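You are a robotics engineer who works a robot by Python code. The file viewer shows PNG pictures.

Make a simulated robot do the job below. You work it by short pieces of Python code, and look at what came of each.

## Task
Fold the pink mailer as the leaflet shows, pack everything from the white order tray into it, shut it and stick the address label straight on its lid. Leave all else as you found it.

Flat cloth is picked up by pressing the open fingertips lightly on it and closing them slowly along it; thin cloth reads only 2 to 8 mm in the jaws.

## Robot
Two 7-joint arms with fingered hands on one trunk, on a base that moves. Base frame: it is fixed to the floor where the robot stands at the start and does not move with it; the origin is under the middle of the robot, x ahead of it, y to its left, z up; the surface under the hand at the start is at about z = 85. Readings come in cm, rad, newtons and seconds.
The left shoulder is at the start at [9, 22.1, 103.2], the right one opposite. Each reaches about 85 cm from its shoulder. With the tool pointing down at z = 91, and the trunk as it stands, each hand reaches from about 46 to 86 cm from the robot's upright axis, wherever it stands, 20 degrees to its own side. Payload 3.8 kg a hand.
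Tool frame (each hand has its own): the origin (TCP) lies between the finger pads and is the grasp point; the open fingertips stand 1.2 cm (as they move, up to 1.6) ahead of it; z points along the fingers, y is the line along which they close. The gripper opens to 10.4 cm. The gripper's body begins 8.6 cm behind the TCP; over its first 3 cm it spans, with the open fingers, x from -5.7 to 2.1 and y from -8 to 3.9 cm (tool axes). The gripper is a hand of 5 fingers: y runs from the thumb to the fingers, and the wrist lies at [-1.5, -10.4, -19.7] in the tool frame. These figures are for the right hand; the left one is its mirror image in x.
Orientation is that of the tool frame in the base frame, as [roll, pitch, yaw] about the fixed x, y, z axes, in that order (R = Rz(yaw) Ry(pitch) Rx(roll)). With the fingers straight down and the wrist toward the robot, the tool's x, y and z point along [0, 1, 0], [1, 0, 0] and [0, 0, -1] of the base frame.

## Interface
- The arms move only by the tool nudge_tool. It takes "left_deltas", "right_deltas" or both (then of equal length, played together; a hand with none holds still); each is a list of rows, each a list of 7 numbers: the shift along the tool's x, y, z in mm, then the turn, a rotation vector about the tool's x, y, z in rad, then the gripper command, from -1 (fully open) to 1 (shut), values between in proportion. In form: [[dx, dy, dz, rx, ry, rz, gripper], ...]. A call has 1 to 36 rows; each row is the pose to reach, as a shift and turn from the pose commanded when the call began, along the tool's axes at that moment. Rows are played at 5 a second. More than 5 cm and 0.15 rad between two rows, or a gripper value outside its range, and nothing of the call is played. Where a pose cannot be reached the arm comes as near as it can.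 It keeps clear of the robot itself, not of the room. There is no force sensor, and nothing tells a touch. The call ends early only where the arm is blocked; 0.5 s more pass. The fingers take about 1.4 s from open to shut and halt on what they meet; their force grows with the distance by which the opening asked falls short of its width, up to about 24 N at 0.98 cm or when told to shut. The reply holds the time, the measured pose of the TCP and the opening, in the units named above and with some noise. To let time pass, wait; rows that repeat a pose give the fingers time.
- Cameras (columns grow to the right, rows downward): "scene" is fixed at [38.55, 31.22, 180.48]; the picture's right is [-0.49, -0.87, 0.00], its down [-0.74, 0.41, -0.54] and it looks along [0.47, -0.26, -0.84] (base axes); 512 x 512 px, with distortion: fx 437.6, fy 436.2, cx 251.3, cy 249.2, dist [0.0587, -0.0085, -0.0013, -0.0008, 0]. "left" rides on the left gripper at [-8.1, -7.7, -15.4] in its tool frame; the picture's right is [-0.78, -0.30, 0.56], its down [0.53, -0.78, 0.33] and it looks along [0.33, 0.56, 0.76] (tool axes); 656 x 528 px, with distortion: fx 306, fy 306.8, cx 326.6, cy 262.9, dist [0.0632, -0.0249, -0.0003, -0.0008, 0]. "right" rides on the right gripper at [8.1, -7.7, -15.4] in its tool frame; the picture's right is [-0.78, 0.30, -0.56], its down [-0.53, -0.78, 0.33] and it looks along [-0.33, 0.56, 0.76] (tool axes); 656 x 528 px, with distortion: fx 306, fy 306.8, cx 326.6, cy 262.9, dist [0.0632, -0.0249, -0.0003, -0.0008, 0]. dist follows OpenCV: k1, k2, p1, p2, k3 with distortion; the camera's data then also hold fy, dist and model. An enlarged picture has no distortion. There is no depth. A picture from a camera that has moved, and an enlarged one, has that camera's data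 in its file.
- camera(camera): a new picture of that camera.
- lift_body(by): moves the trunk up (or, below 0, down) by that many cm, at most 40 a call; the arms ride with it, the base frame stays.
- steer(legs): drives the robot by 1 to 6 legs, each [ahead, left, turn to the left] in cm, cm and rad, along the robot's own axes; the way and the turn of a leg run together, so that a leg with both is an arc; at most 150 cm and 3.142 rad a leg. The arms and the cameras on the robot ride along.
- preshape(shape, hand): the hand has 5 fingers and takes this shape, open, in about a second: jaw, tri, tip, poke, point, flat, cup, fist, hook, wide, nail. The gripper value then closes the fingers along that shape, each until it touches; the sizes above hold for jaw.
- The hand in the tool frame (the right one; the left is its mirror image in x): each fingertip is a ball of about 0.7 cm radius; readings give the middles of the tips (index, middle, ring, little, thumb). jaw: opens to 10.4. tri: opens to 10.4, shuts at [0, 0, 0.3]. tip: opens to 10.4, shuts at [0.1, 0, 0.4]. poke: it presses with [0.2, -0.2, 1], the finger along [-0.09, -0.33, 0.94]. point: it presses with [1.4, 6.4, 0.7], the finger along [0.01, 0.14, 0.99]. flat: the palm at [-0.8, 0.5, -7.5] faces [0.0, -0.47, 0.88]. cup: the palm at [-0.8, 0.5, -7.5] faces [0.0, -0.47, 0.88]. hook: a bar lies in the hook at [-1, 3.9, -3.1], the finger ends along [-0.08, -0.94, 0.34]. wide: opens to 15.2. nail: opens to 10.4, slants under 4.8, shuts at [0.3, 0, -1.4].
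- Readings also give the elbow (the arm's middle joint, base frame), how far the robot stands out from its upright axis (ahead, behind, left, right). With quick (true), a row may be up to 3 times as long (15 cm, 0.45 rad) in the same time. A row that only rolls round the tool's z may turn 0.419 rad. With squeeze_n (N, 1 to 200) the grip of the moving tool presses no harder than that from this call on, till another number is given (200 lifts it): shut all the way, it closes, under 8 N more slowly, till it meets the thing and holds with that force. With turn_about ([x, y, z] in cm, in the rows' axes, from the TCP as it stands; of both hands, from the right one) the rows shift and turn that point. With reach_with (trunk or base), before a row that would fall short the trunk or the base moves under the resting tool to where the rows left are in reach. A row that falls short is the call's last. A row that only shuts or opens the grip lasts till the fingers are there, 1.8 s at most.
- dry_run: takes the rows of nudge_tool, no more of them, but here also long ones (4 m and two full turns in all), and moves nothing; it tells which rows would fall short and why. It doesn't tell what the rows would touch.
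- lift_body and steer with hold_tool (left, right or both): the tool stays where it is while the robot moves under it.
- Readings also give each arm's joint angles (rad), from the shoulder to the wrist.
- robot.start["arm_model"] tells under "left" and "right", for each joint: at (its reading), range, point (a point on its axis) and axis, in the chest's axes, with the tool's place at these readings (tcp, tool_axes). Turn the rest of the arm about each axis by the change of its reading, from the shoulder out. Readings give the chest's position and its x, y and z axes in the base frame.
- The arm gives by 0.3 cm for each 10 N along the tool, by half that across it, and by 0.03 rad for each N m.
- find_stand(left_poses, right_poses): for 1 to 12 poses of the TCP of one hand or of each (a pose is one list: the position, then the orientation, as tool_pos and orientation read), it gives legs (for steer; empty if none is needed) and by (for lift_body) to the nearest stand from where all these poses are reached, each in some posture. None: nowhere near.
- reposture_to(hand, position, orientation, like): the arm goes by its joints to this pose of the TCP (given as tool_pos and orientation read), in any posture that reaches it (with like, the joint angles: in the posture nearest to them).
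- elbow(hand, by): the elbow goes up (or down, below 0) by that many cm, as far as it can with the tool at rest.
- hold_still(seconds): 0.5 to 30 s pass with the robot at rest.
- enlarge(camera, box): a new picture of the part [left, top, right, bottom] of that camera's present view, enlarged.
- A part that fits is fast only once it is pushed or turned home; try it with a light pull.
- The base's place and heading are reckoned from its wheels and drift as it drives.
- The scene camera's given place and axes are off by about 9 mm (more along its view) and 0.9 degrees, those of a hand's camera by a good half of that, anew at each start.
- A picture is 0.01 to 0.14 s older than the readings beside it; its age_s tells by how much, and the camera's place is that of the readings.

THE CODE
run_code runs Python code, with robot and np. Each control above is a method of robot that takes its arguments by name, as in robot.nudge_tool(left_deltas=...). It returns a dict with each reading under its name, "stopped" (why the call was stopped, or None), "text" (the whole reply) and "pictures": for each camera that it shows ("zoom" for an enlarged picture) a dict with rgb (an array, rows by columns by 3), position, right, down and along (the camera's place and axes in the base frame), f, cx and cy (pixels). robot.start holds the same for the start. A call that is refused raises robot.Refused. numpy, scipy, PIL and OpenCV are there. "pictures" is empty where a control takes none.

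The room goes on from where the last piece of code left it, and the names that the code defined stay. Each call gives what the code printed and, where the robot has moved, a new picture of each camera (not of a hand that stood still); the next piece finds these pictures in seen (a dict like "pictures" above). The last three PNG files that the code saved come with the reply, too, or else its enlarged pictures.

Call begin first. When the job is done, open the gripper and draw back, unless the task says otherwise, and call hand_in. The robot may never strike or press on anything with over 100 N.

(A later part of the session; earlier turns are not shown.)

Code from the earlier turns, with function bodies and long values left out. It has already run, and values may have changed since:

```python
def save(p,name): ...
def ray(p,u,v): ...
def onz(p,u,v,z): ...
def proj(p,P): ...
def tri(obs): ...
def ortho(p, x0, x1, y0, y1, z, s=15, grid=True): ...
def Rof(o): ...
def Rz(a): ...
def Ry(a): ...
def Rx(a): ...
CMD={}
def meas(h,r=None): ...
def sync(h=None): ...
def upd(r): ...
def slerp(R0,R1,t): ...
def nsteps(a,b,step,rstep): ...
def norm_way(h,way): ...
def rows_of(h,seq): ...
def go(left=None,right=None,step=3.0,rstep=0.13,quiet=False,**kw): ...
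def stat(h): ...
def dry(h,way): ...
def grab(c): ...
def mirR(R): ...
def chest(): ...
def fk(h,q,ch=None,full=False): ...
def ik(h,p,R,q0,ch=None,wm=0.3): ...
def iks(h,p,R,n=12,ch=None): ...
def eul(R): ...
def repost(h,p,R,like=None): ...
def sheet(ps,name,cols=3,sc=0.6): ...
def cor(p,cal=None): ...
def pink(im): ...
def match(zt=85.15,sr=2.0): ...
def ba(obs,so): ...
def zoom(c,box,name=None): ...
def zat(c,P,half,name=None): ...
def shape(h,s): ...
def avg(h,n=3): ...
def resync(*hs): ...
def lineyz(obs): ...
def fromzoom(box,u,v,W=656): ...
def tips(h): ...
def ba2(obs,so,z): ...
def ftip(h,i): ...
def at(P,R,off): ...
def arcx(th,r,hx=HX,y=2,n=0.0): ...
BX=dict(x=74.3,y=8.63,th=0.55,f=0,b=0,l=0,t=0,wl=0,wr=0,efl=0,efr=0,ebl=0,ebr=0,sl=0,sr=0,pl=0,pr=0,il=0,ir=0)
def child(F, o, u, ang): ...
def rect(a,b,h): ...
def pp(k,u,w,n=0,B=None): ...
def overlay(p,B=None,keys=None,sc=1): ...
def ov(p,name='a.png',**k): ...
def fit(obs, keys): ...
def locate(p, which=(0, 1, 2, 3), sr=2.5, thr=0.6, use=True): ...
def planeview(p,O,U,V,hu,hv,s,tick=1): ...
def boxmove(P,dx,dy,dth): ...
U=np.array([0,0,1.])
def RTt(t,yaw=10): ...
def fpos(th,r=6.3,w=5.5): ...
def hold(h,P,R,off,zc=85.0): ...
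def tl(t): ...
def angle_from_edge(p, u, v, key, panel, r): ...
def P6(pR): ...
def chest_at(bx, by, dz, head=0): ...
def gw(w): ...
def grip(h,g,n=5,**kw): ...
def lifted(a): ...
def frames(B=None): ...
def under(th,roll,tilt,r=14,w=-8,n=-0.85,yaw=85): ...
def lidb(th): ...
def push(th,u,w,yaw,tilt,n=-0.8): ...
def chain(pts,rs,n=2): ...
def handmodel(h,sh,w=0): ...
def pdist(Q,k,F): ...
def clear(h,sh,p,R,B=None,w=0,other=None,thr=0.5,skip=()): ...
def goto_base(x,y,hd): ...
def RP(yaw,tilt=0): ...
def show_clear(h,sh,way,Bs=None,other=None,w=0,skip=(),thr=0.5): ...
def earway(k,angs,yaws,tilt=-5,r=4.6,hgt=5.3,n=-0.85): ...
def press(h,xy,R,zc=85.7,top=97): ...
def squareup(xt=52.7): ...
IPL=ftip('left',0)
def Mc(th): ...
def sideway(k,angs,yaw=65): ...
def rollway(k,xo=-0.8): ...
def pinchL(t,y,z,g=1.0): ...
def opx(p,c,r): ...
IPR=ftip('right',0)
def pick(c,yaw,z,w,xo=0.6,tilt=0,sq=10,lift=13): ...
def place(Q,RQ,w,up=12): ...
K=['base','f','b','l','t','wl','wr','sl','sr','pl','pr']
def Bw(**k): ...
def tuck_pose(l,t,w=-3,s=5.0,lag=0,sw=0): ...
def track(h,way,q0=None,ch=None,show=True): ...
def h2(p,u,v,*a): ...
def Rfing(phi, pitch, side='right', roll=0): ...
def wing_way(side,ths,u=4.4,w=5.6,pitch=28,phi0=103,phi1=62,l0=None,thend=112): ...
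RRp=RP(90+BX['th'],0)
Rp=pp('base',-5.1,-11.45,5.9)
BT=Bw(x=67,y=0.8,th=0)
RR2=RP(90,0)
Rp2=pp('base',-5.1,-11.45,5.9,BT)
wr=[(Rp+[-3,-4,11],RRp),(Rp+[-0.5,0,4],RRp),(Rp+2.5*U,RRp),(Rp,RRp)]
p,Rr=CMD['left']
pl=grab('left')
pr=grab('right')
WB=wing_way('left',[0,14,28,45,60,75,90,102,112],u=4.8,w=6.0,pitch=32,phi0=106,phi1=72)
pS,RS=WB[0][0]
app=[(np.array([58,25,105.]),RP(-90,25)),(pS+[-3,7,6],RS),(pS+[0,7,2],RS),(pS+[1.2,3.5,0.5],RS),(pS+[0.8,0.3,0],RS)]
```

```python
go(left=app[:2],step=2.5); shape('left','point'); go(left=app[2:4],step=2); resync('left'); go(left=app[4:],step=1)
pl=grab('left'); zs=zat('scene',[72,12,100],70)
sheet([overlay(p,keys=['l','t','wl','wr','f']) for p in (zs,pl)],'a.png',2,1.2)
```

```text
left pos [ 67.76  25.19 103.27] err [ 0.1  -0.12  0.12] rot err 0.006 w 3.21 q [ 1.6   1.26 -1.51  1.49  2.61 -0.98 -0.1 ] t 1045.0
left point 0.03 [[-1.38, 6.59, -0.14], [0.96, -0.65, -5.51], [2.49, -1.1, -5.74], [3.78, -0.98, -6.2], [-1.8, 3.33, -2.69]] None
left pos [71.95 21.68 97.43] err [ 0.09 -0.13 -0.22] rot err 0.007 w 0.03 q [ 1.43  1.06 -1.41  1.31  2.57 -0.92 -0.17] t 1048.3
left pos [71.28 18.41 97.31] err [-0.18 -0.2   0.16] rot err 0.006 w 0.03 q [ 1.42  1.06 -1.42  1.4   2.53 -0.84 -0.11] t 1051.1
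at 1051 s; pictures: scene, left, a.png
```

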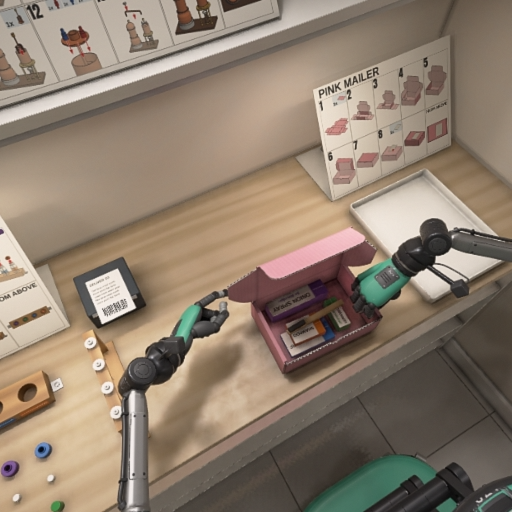

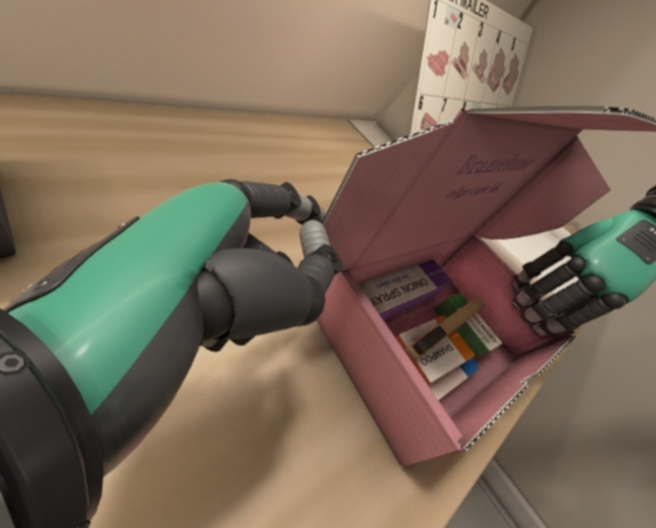

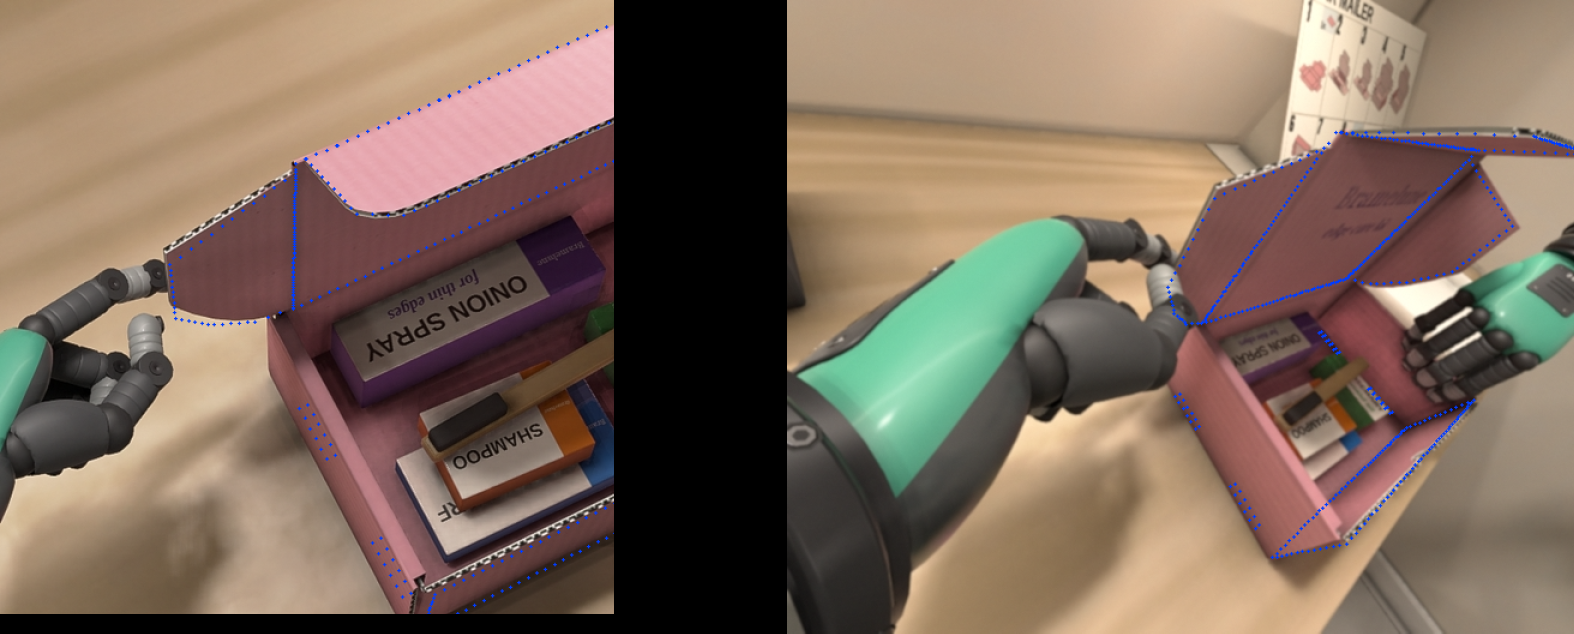

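```python
WB1=wing_way('left',[0,14,28,45],u=4.8,w=6.0,pitch=32,phi0=106,phi1=72)
WB2=wing_way('left',[60,75,90,100,109],u=4.8,w=6.0,pitch=32,phi0=106,phi1=72,l0=BX['l']+4)
go(left=[x[0] for x in WB1+WB2[:1]],step=0.8,rstep=0.07)
p1=grab('left')
go(left=[x[0] for x in WB2[1:]],step=0.8,rstep=0.07)
pl=grab('left'); zs=zat('scene',[70,6,100],80)
sheet([overlay(p1,WB2[0][1],keys=['l','t','wl','wr','f'])]+[overlay(p,WB2[-1][1],keys=['l','t','wl','wr','f']) for p in (zs,pl)],'a.png',3,1.0)
```

```text
left pos [64.17 15.   96.15] err [0.23 0.1  0.38] rot err 0.004 w 9.6 q [ 1.51  1.38 -1.65  2.05  1.94 -0.25  0.64] t 1054.6
left pos [65.    9.36 97.96] err [-0.    0.05  0.36] rot err 0.008 w 9.6 q [ 1.42  1.24 -1.52  2.24  0.51 -0.52  2.19] t 1057.1
at 1057 s; pictures: scene, left, a.png
```

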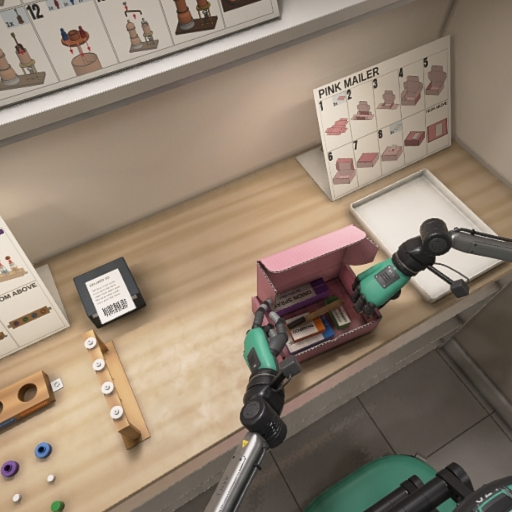

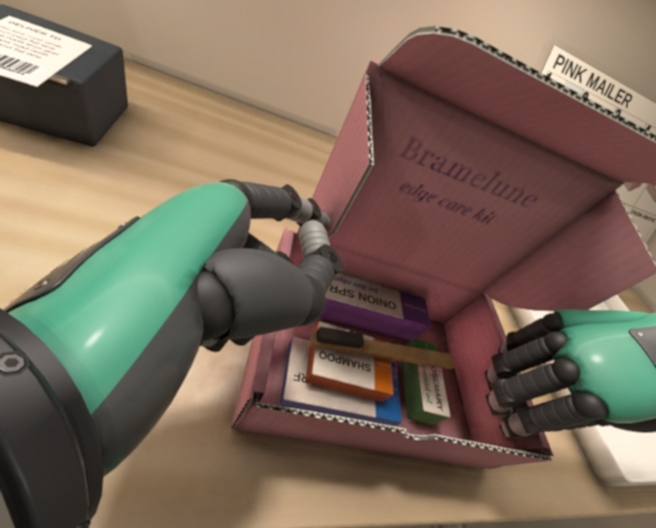

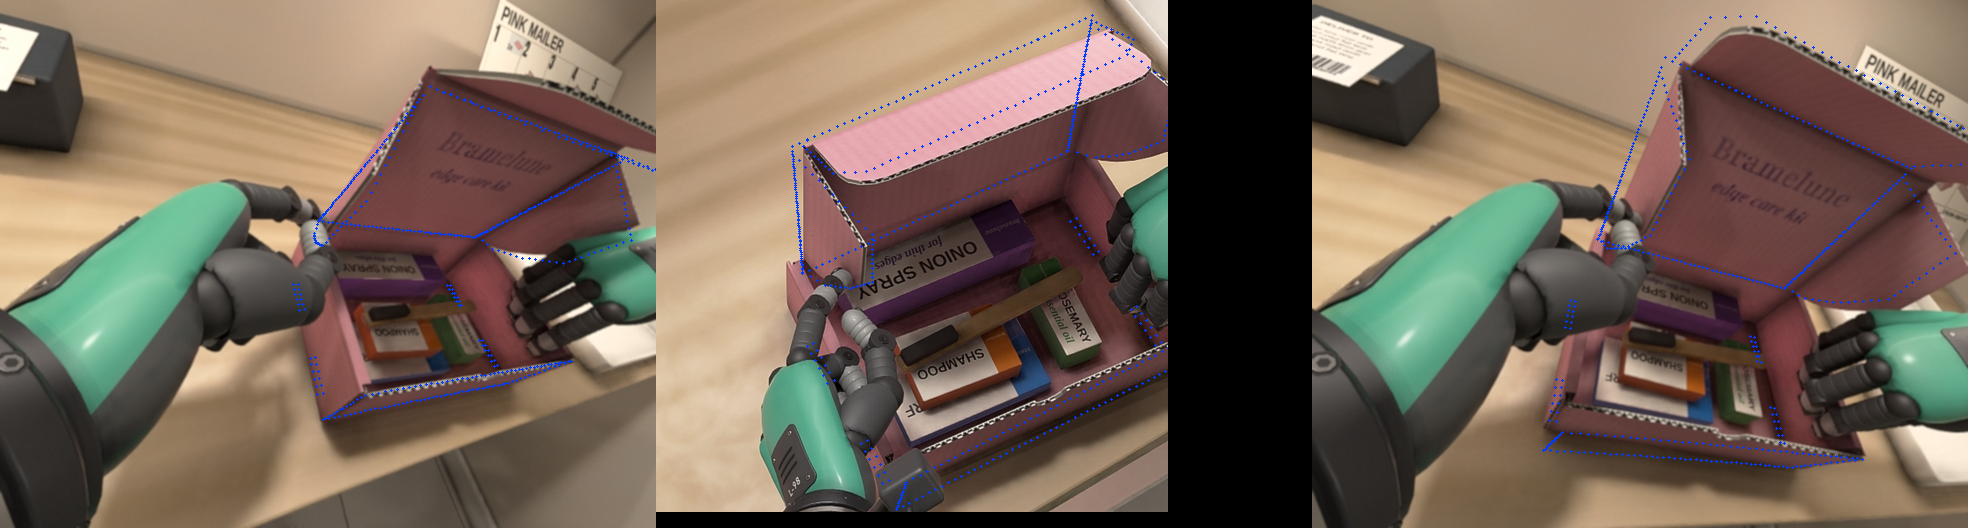

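```python
p,Rr=CMD['left']
out=[(p+[0,3,0],Rr),(p+[-0.5,7,0.5],Rr),(p+[-2,12,4],Rr)]
print(dry('left',out).split('\n')[0])
go(left=out,step=1.2)
go(right=[(Rp2,RR2),(Rp2+[0.5,0,0],RP(93,0))],step=0.4,rstep=0.02,quiet=True); grip('right',gw(3.4),n=5)
go(right=[(Rp2+[0.3,0,3],RP(93,0)),(Rp2+[-2,-3,7],RR2),(Rp2+[-3,-10,11],RP(85,20))],step=1.5); resync('left','right')
pr=grab('right'); pl=grab('left'); zs=zat('scene',[68,0,97],90)
BX.update(wl=62,l=2)
ov(pr,'a.png',keys=K,sc=2); ov(pl,'b.png',keys=K,sc=2); ov(zs,'c.png',keys=K,sc=2)
```

```text
every row is in reach
left pos [ 63.05  21.33 101.76] err [0.05 0.02 0.16] rot err 0.007 w 0.03 q [ 1.53  1.63 -1.53  2.24  1.39 -0.33  1.33] t 1060.1
right width 3.43 [[0.58, 2.4, 0.45], [-1.11, 2.37, 0.29], [-2.63, 2.38, -0.01], [-4.22, 2.74, -1.18], [0.06, -2.45, 0.39]]
right pos [ 58.72 -20.69 102.01] err [-0.18 -0.04  0.01] rot err 0.007 w 3.43 q [ 1.34  1.32 -1.1   1.81  2.38 -1.21 -1.13] t 1067.1
at 1069 s; pictures: scene, right, left, a.png, b.png, c.png
```

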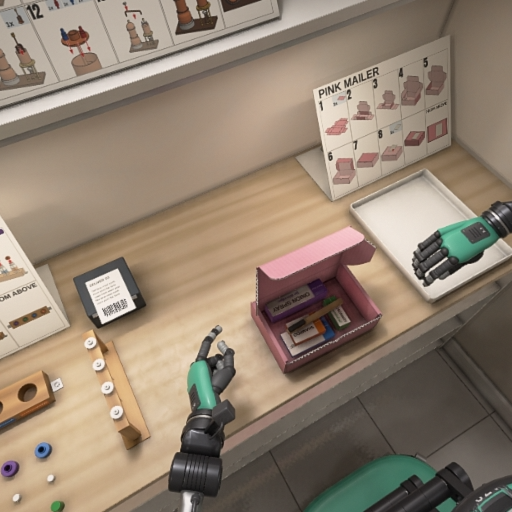

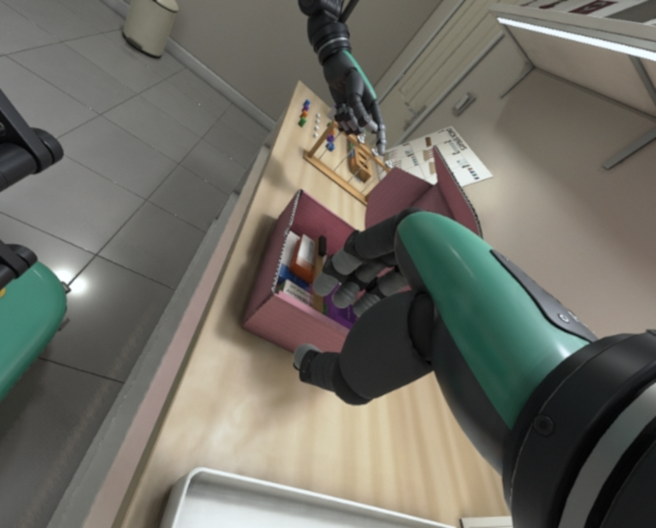

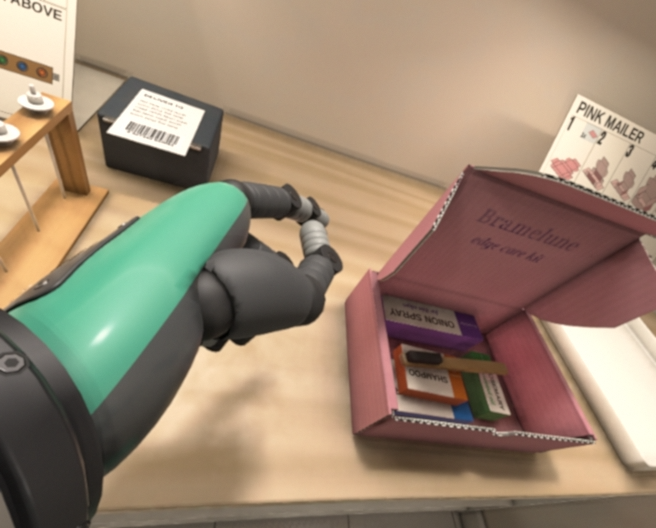

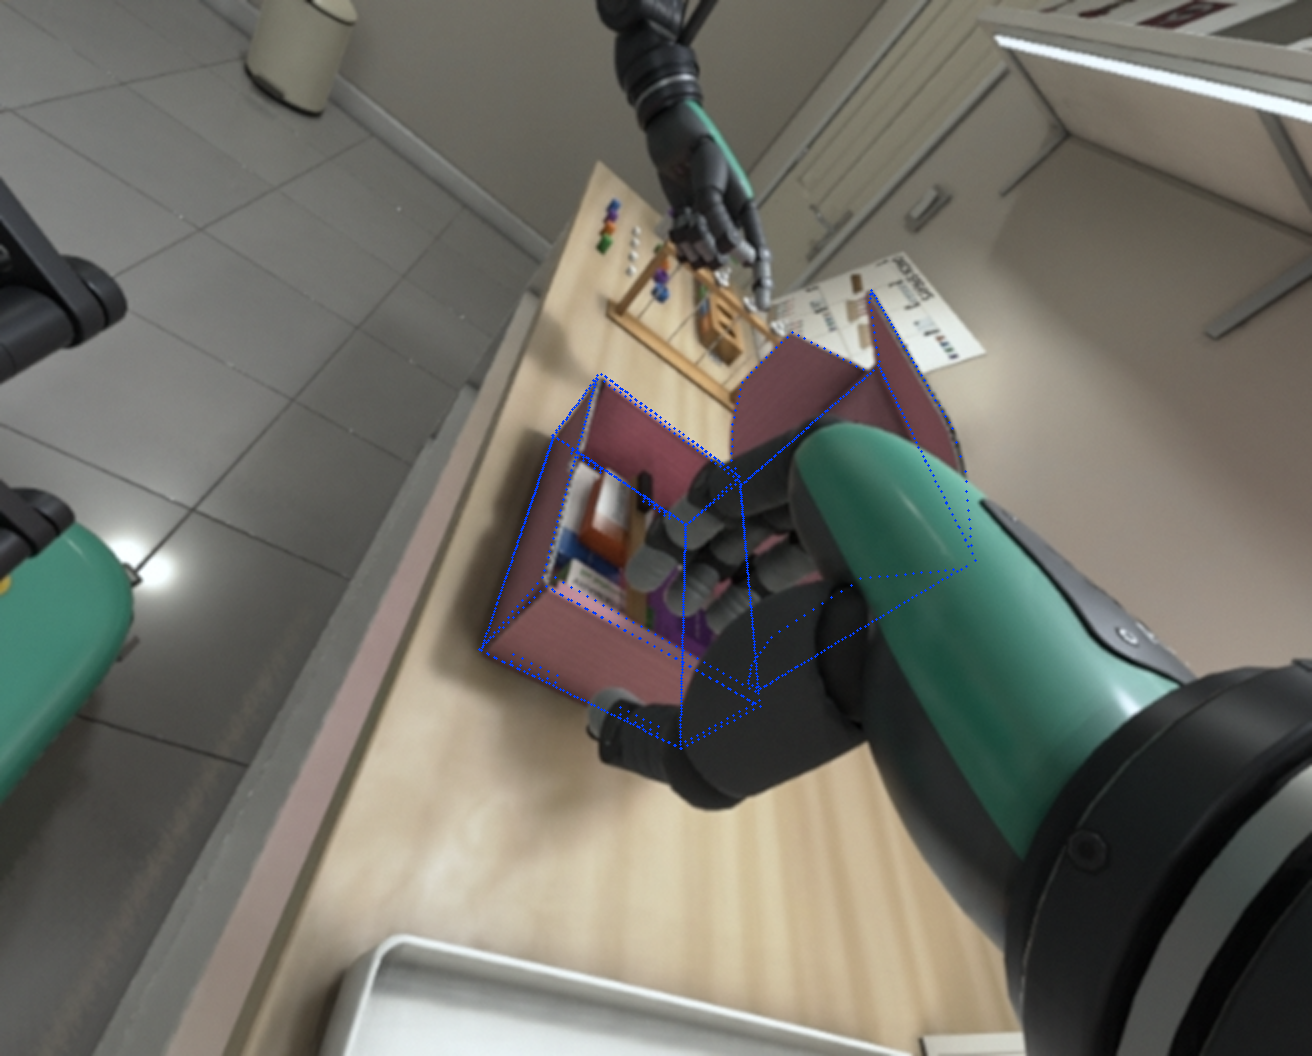

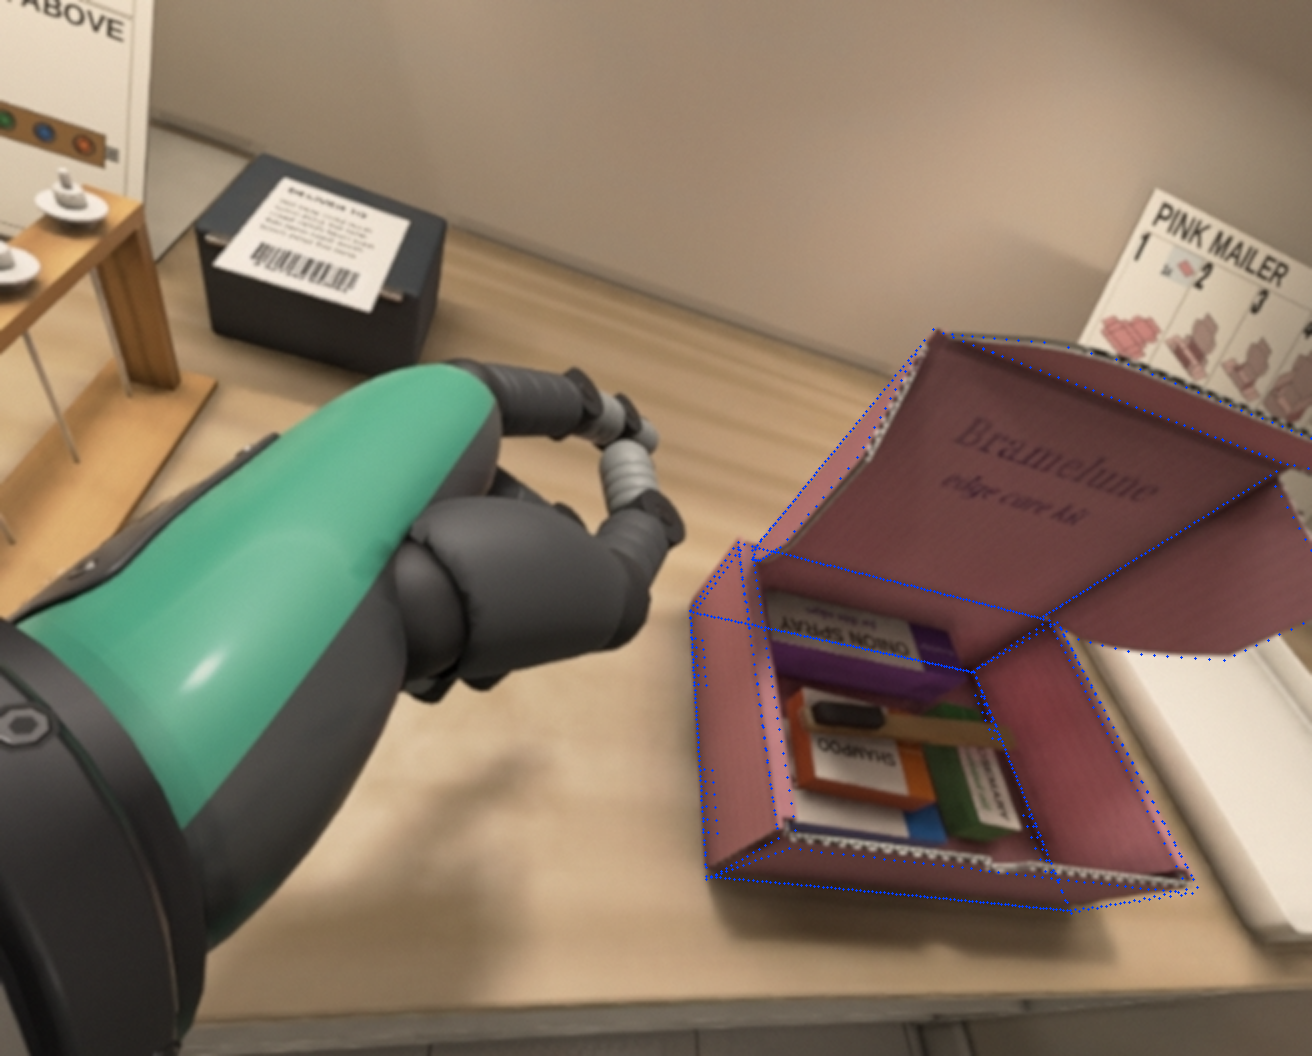

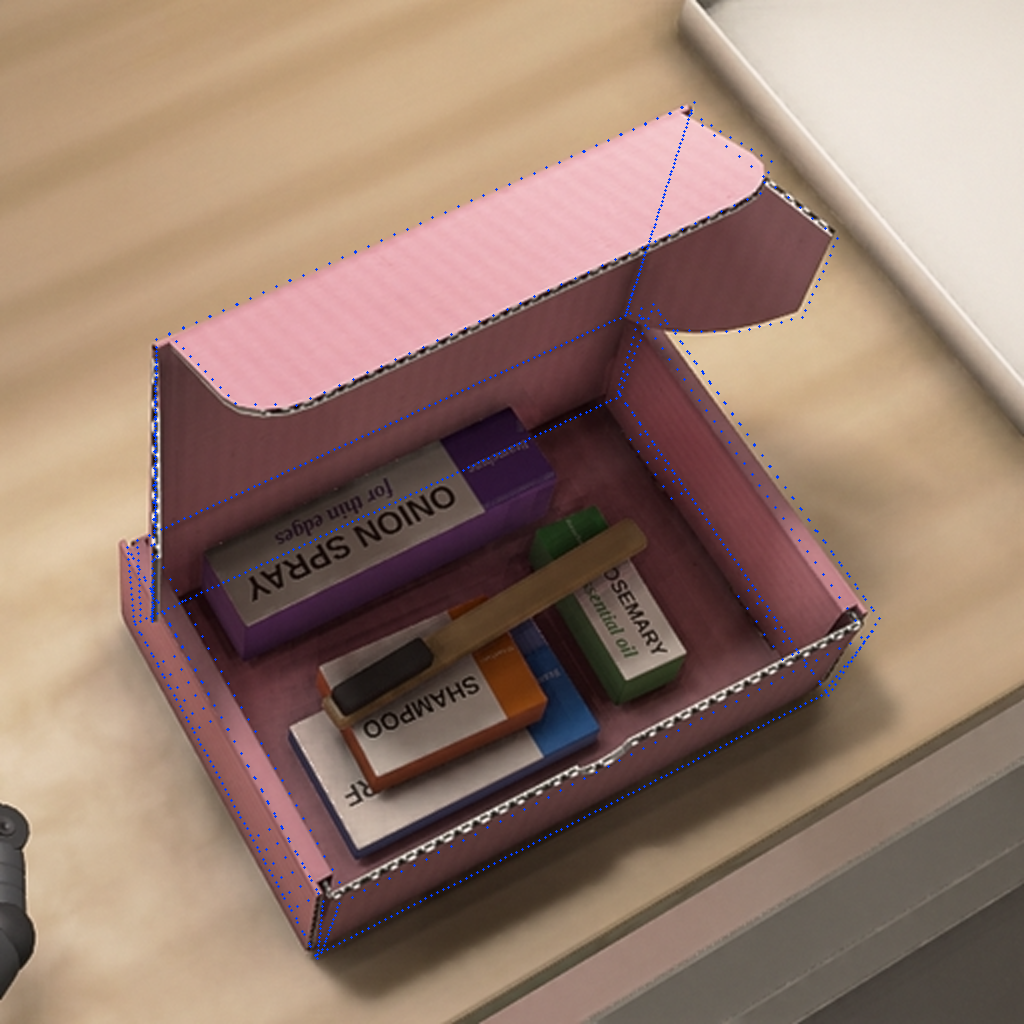

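```python
goto_base(8,0.6,0); resync('left','right'); shape('right','point')
BX.update(sl=89.5,sr=89.5)
def wpose(side,l,th,u=3.4,w=11.2,phi=58,pitch=25,n=-0.85):
    k='wr' if side=='right' else 'wl'; sg=1 if side=='right' else -1; IP=IPR if side=='right' else IPL
    B=Bw(l=l,wr=th,wl=th); R=Rfing(sg*phi+BX['th'],pitch,side)
    return at(pp(k,u,sg*w,n,B),R,IP+np.array([0,-0.1,0])),B
def planC(side):
    a=[wpose(side,2,62,n=-5),wpose(side,2,62,n=-1.6),wpose(side,2,75),wpose(side,2,90),wpose(side,2,104)]
    b=[wpose(side,l,104,w=11.0) for l in (8,16,24,32,40,48,56,63)]
    return a,b
for s in ('left','right'):
    a,b=planC(s); print(s); track(s,[x[0] for x in a[:1]+a[4:]+b[3::4]])
    show_clear(s,'point',[x[0] for x in a+b],Bs=[x[1] for x in a+b],thr=0.7)
```

```text
[8.04, 0.52, -0.007] None
right point 0.0 [[1.38, 6.7, -0.13], [-0.94, -0.82, -5.27], [-2.34, -0.99, -5.95], [-3.74, -1.0, -6.19], [1.82, 3.5, -2.78]] None
left
   [ 0.7   0.89 -0.55  2.01  0.57 -0.77  1.82] e 0.01 m 0.50 [ 26.  44. 100.]
   [ 0.51  0.49 -0.36  2.13  0.36 -1.03  1.61] e 0.01 m 0.39 [25. 35. 92.]
   [ 0.25  0.45 -0.28  2.28  0.28 -0.99  1.56] e 0.00 m 0.23 [19. 34. 89.]
   [ 0.03  0.43 -0.26  2.3   0.2  -0.82  1.52] e 0.00 m 0.21 [13. 34. 88.]
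  1 ['thumb-wl -0.0']
  2 ['index-wl 0.2', 'thumb-wl 0.1']
  3 ['index-wl 0.2', 'thumb-wl 0.6']
  4 ['index-wl 0.2']
  5 ['index-wl 0.2']
  6 ['index-wl 0.2']
  7 ['index-wl 0.2']
  8 ['index-wl 0.2']
  9 ['index-wl 0.2']
  10 ['index-wl 0.2']
  11 ['index-wl 0.2', 'thumb-t 0.1']
  12 ['index-wl 0.2', 'thumb-t -0.2']
right
   [ 2.32  0.92 -2.57  2.02  2.86  0.57  0.4 ] e 2.92 m 0.00 [ 30. -44. 124.]
   [ 2.31  0.78 -2.57  2.11  2.86  0.75  0.48] e 4.35 m 0.00 [ 32. -41. 125.]
   [ 2.23  0.85 -2.57  2.28  2.86  0.92  0.37] e 3.16 m 0.00 [ 32. -43. 123.]
   [ 1.86  0.96 -2.3   2.31  2.86  1.02  0.12] e 0.88 m 0.00 [ 31. -45. 116.]
  1 ['thumb-wr -0.1']
  2 ['index-wr 0.2', 'thumb-wr -0.0']
  3 ['index-wr 0.1', 'thumb-wr 0.5']
  4 ['index-wr 0.1']
  5 ['index-wr 0.1']
  6 ['index-wr 0.1']
  7 ['index-wr 0.1']
  8 ['index-wr 0.1']
  9 ['index-wr 0.1']
  10 ['index-wr 0.1']
  11 ['index-wr 0.1', 'thumb-t 0.0']
  12 ['index-wr 0.1', 'thumb-t -0.3']
at 1073 s; pictures: scene, right, left
```

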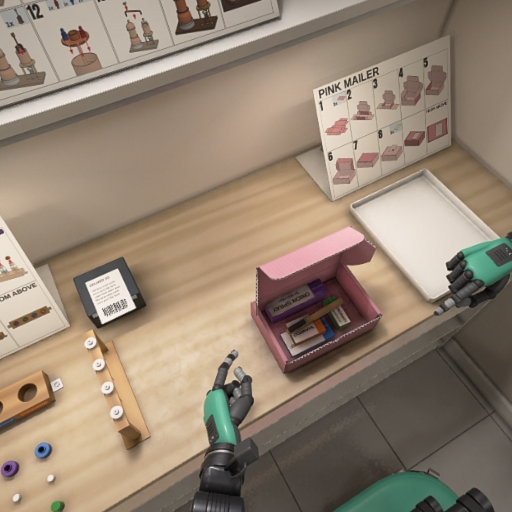

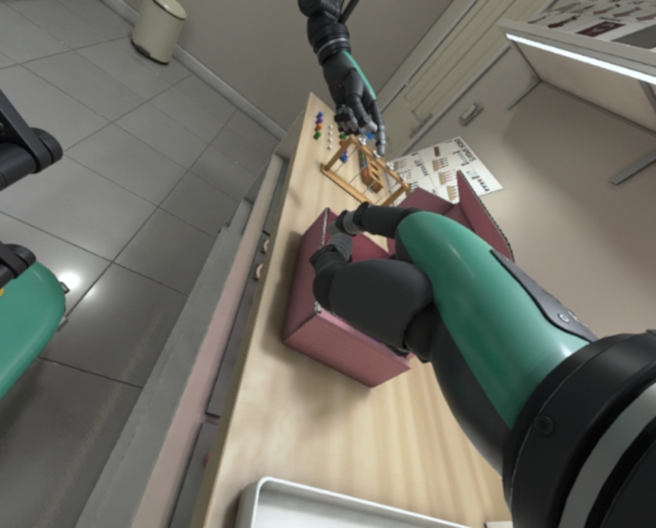

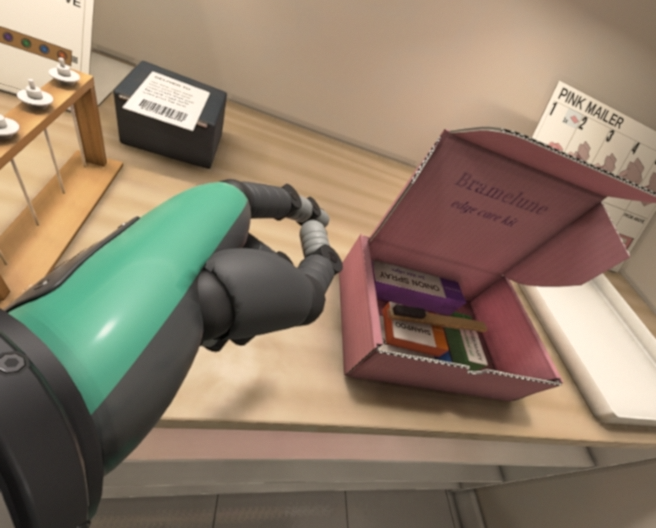

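```python
def planC(side):
    a=[wpose(side,2,62,n=-5,phi=80),wpose(side,2,62,n=-1.6,phi=80),wpose(side,2,75,phi=76),wpose(side,2,90,phi=70),wpose(side,2,104,phi=66)]
    b=[wpose(side,l,104,w=11.0,phi=66) for l in (8,16,24,32,40,48,56,63)]
    return a,b
PC={s:planC(s) for s in ('left','right')}
for s in ('left','right'):
    a,b=PC[s]; print(s)
    for x,B in a+b: 
        c=[k for k in clear(s,'point',*x,B=B,thr=0.6) if 'index-w' not in k]
        if c: print(B['l'],B['wr'],c)
pR,RR_=PC['right'][0][0][0]
repost('right',pR+[-5,-6,3],RR_,like=[0.8,1.0,-0.55,2.0,0.9,-0.8,1.4]); resync('right')
go(left=[PC['left'][0][0][0]],right=[PC['right'][0][0][0]],step=2); resync('left','right')
for s in ('left','right'): print(dry(s,[x[0] for x in PC[s][0]+PC[s][1]]).split('\n')[0])
pr=grab('right'); pl=grab('left')
ov(pr,'a.png',keys=K,sc=2); ov(pl,'b.png',keys=K,sc=2)
```

```text
left
56 104 ['thumb-t 0.5']
63 104 ['thumb-t -0.1']
right
56 104 ['thumb-t 0.5']
63 104 ['thumb-t -0.1']
right pos [ 62.73 -21.74 105.33] err [-0.03  0.04  0.1 ] rot err 0.004 w 9.6 q [ 0.51  1.34 -0.34  1.98  1.77 -0.5   0.89] t 1076.0
left pos [ 68.58  16.67 102.17] err [-0.23  0.07 -0.09] rot err 0.004 w 0.03 q [ 1.41  1.2  -1.38  1.75  2.01 -0.34  0.7 ] t 1079.9
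right pos [ 67.77 -15.89 102.13] err [ 0.01 -0.11 -0.1 ] rot err 0.005 w 9.6 q [ 0.75  1.01 -0.56  1.85  1.38 -0.59  1.07] t 1079.9
every row is in reach
every row is in reach
at 1081 s; pictures: scene, right, left, a.png, b.png
```

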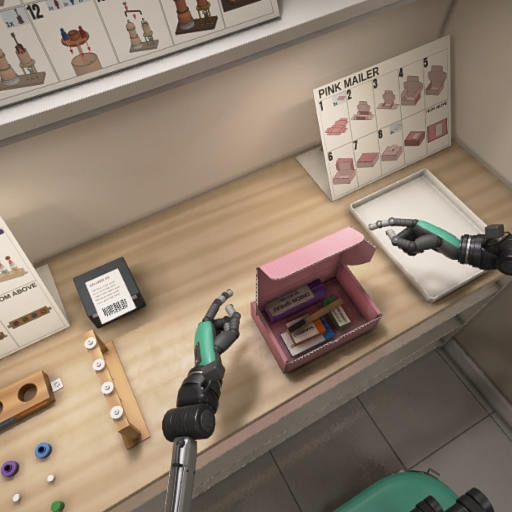

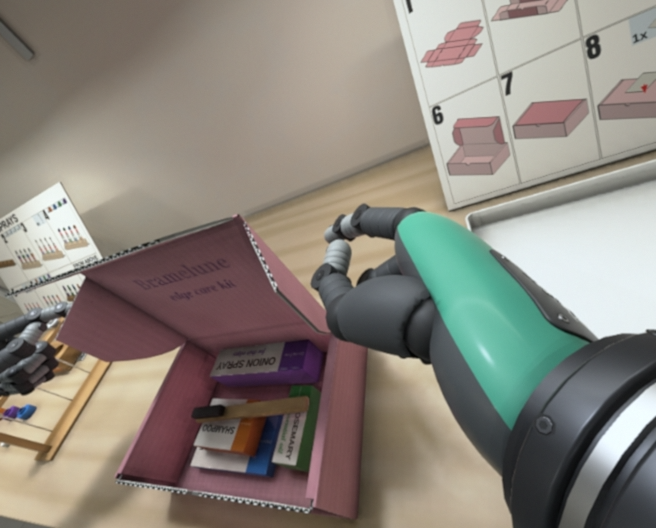

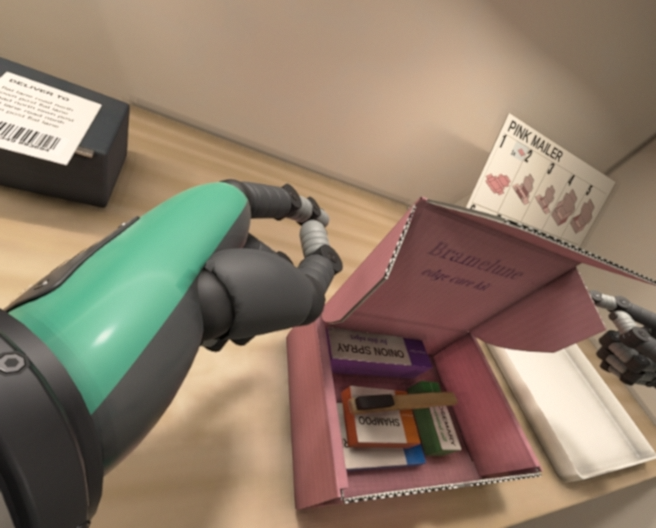

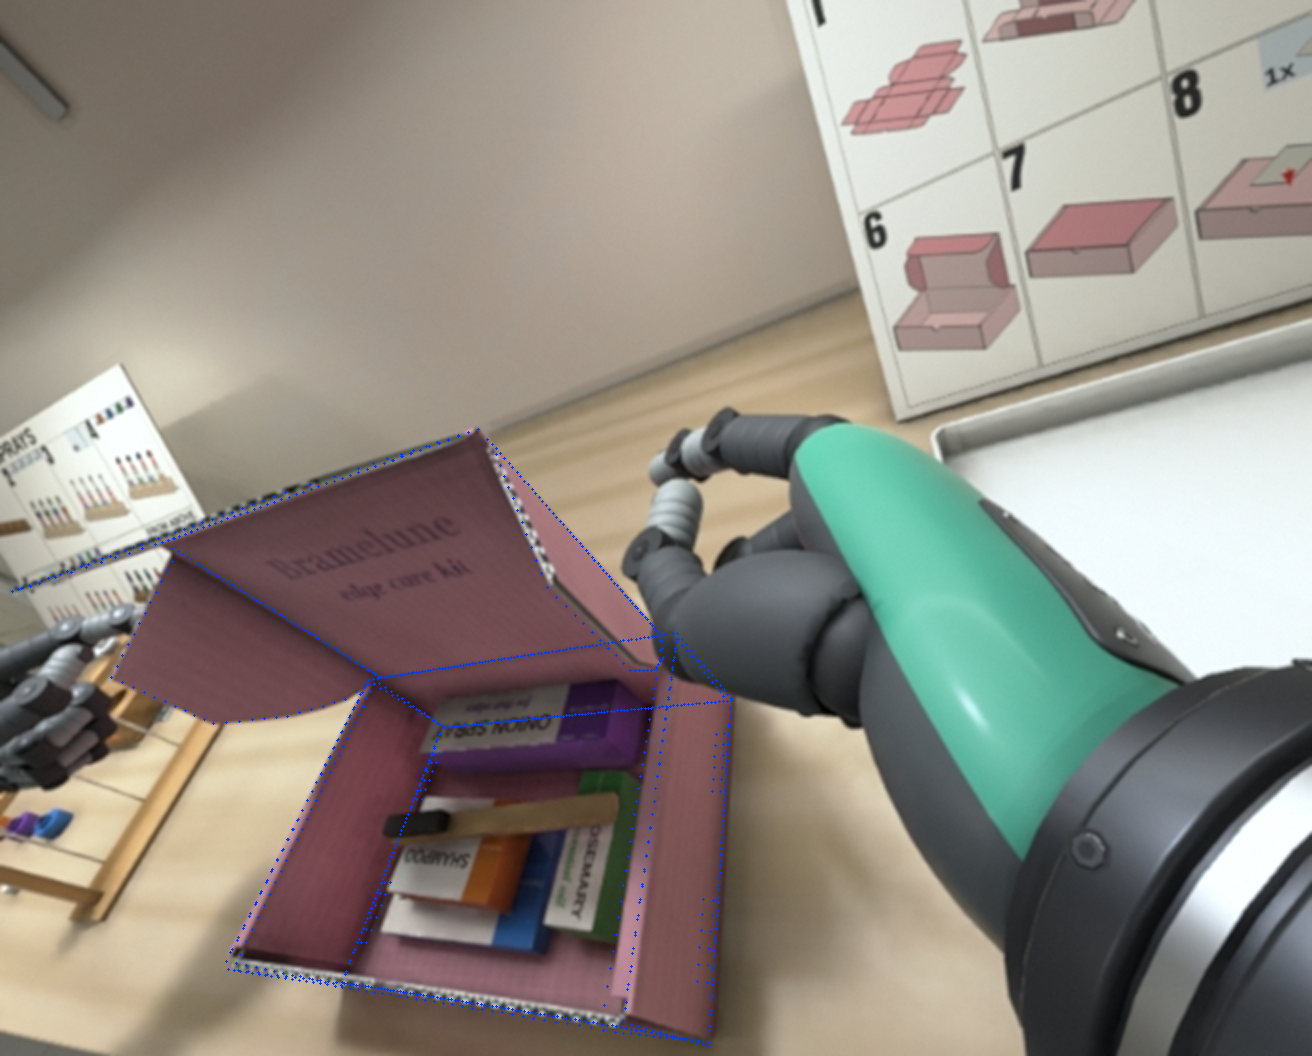

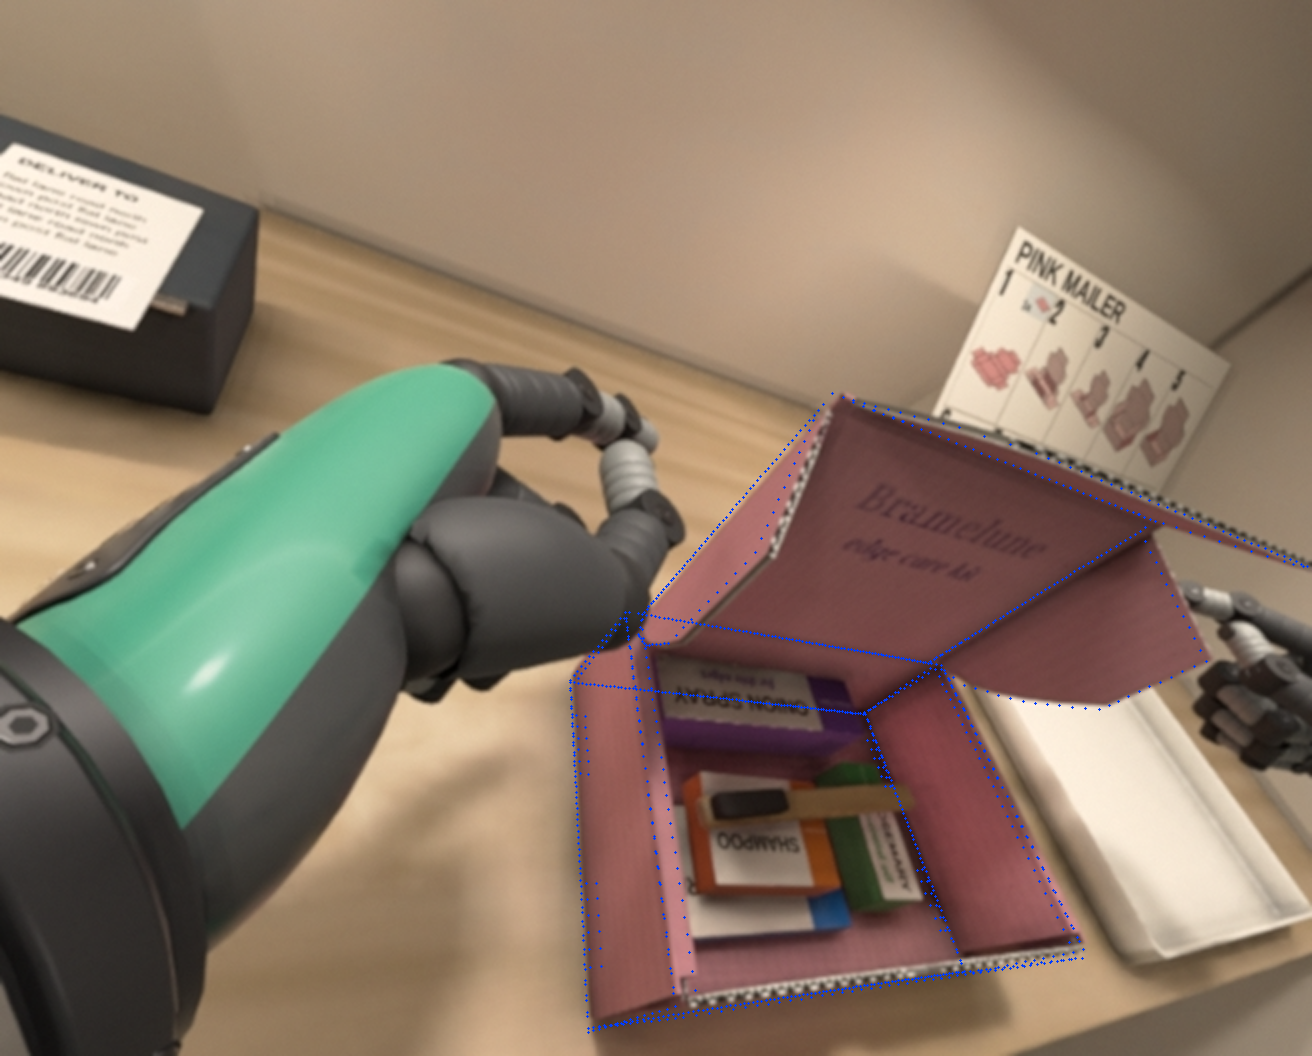

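```python
BX.update(y=0.3)
PC={s:planC(s) for s in ('left','right')}
go(left=[x[0] for x in PC['left'][0][1:]],right=[x[0] for x in PC['right'][0][1:]],step=0.7,rstep=0.06)
pr=grab('right'); pl=grab('left'); zs=zat('scene',[70,0,98],85)
B=Bw(l=2,wl=98,wr=98)
sheet([overlay(p,B,keys=['l','t','wl','wr','f']) for p in (pl,zs,pr)],'a.png',3,1.0); print(ftip('left',0),ftip('right',0))
```

```text
left pos [ 66.17   9.24 102.55] err [0.15 0.16 0.29] rot err 0.009 w 0.03 q [ 1.32  1.12 -1.31  2.08  0.5  -0.57  2.26] t 1084.5
right pos [ 65.55  -8.2  102.35] err [0.04 0.1  0.12] rot err 0.009 w 0.0 q [ 0.65  0.78 -0.54  2.12  0.5  -0.87  1.81] t 1084.5
[-1.27  6.37  0.03] [ 1.31  6.41 -0.14]
at 1085 s; pictures: scene, right, left, a.png
```

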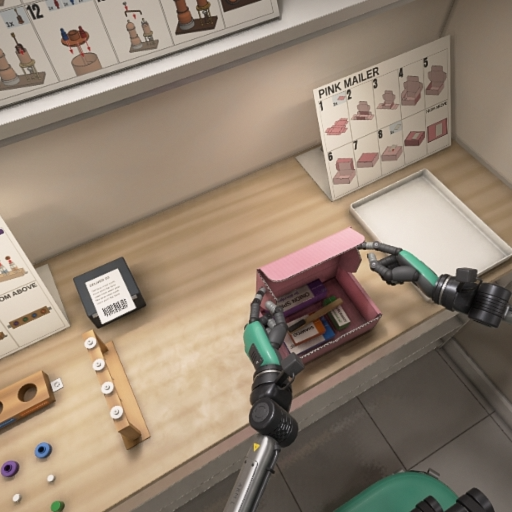

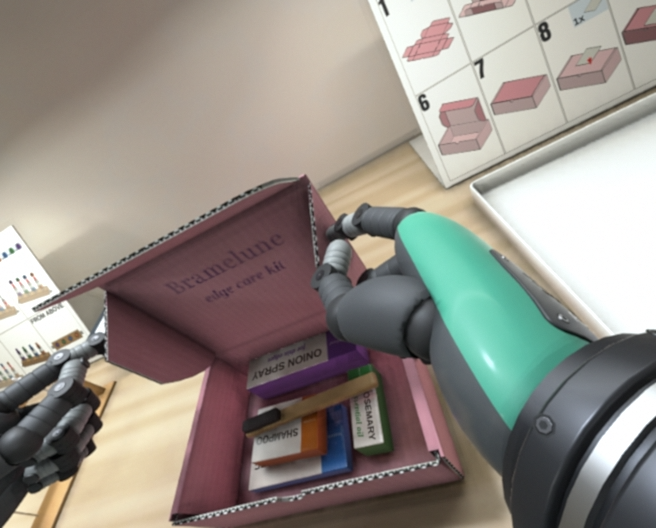

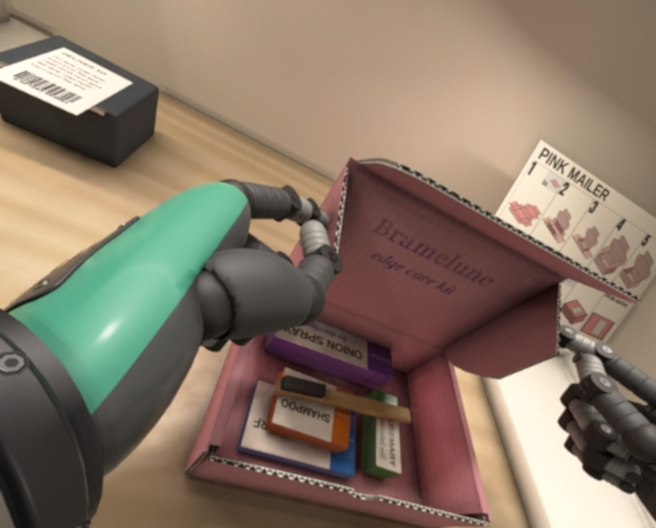

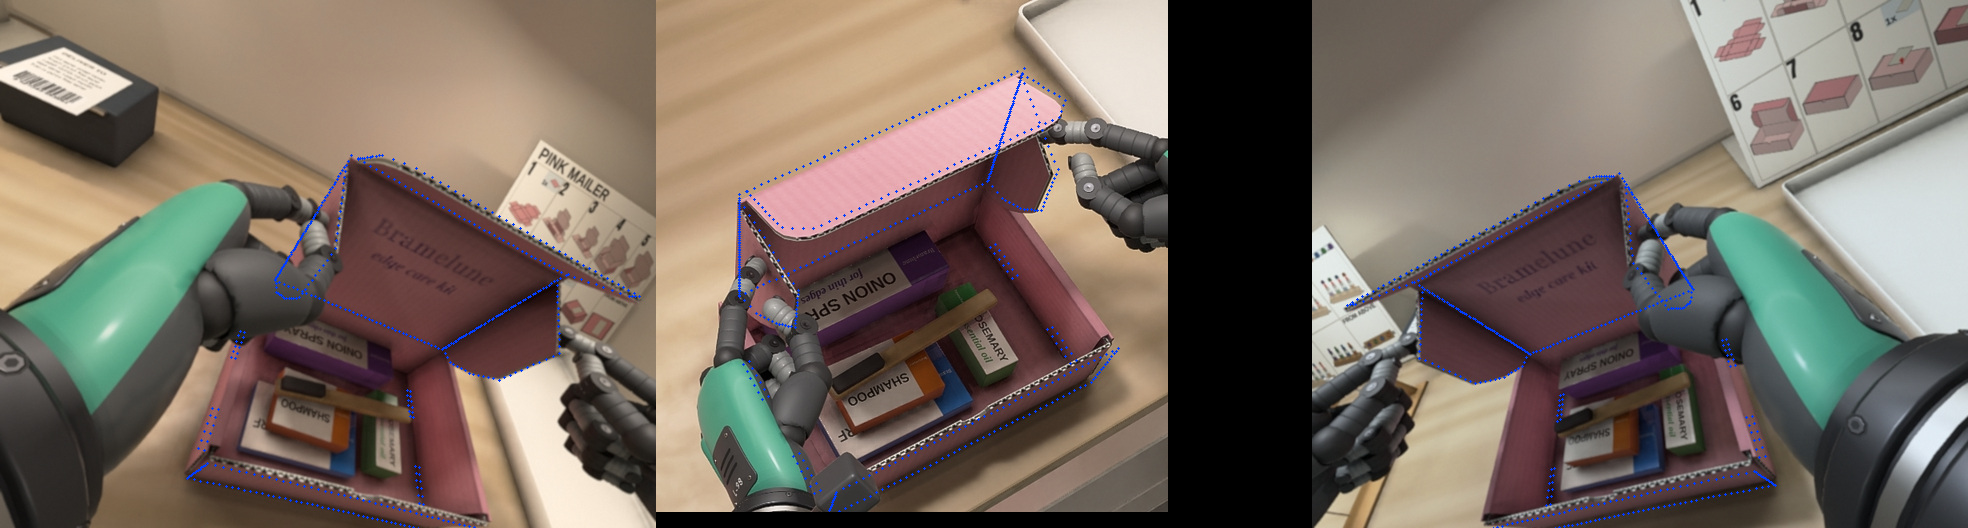

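```python
go(left=[x[0] for x in PC['left'][1][:4]],right=[x[0] for x in PC['right'][1][:4]],step=0.6,rstep=0.06)
pr=grab('right'); pl=grab('left'); zs=zat('scene',[68,0,96],85)
B=Bw(l=32,wl=98,wr=98)
sheet([overlay(p,B,keys=['l','t','wl','wr','f']) for p in (pl,zs,pr)],'a.png',3,1.0); print(ftip('left',0),ftip('right',0))
```

```text
left pos [61.1   9.22 99.01] err [ 0.11 -0.04  0.17] rot err 0.003 w 0.03 q [ 1.18  1.22 -1.31  2.24  0.24 -0.58  2.45] t 1087.8
right pos [60.48 -8.01 98.99] err [-0.    0.12  0.18] rot err 0.009 w 0.0 q [ 0.42  0.85 -0.5   2.28  0.36 -0.82  1.9 ] t 1087.8
[-1.4   6.31 -0.04] [ 1.36  6.29 -0.04]
at 1088 s; pictures: scene, right, left, a.png
```

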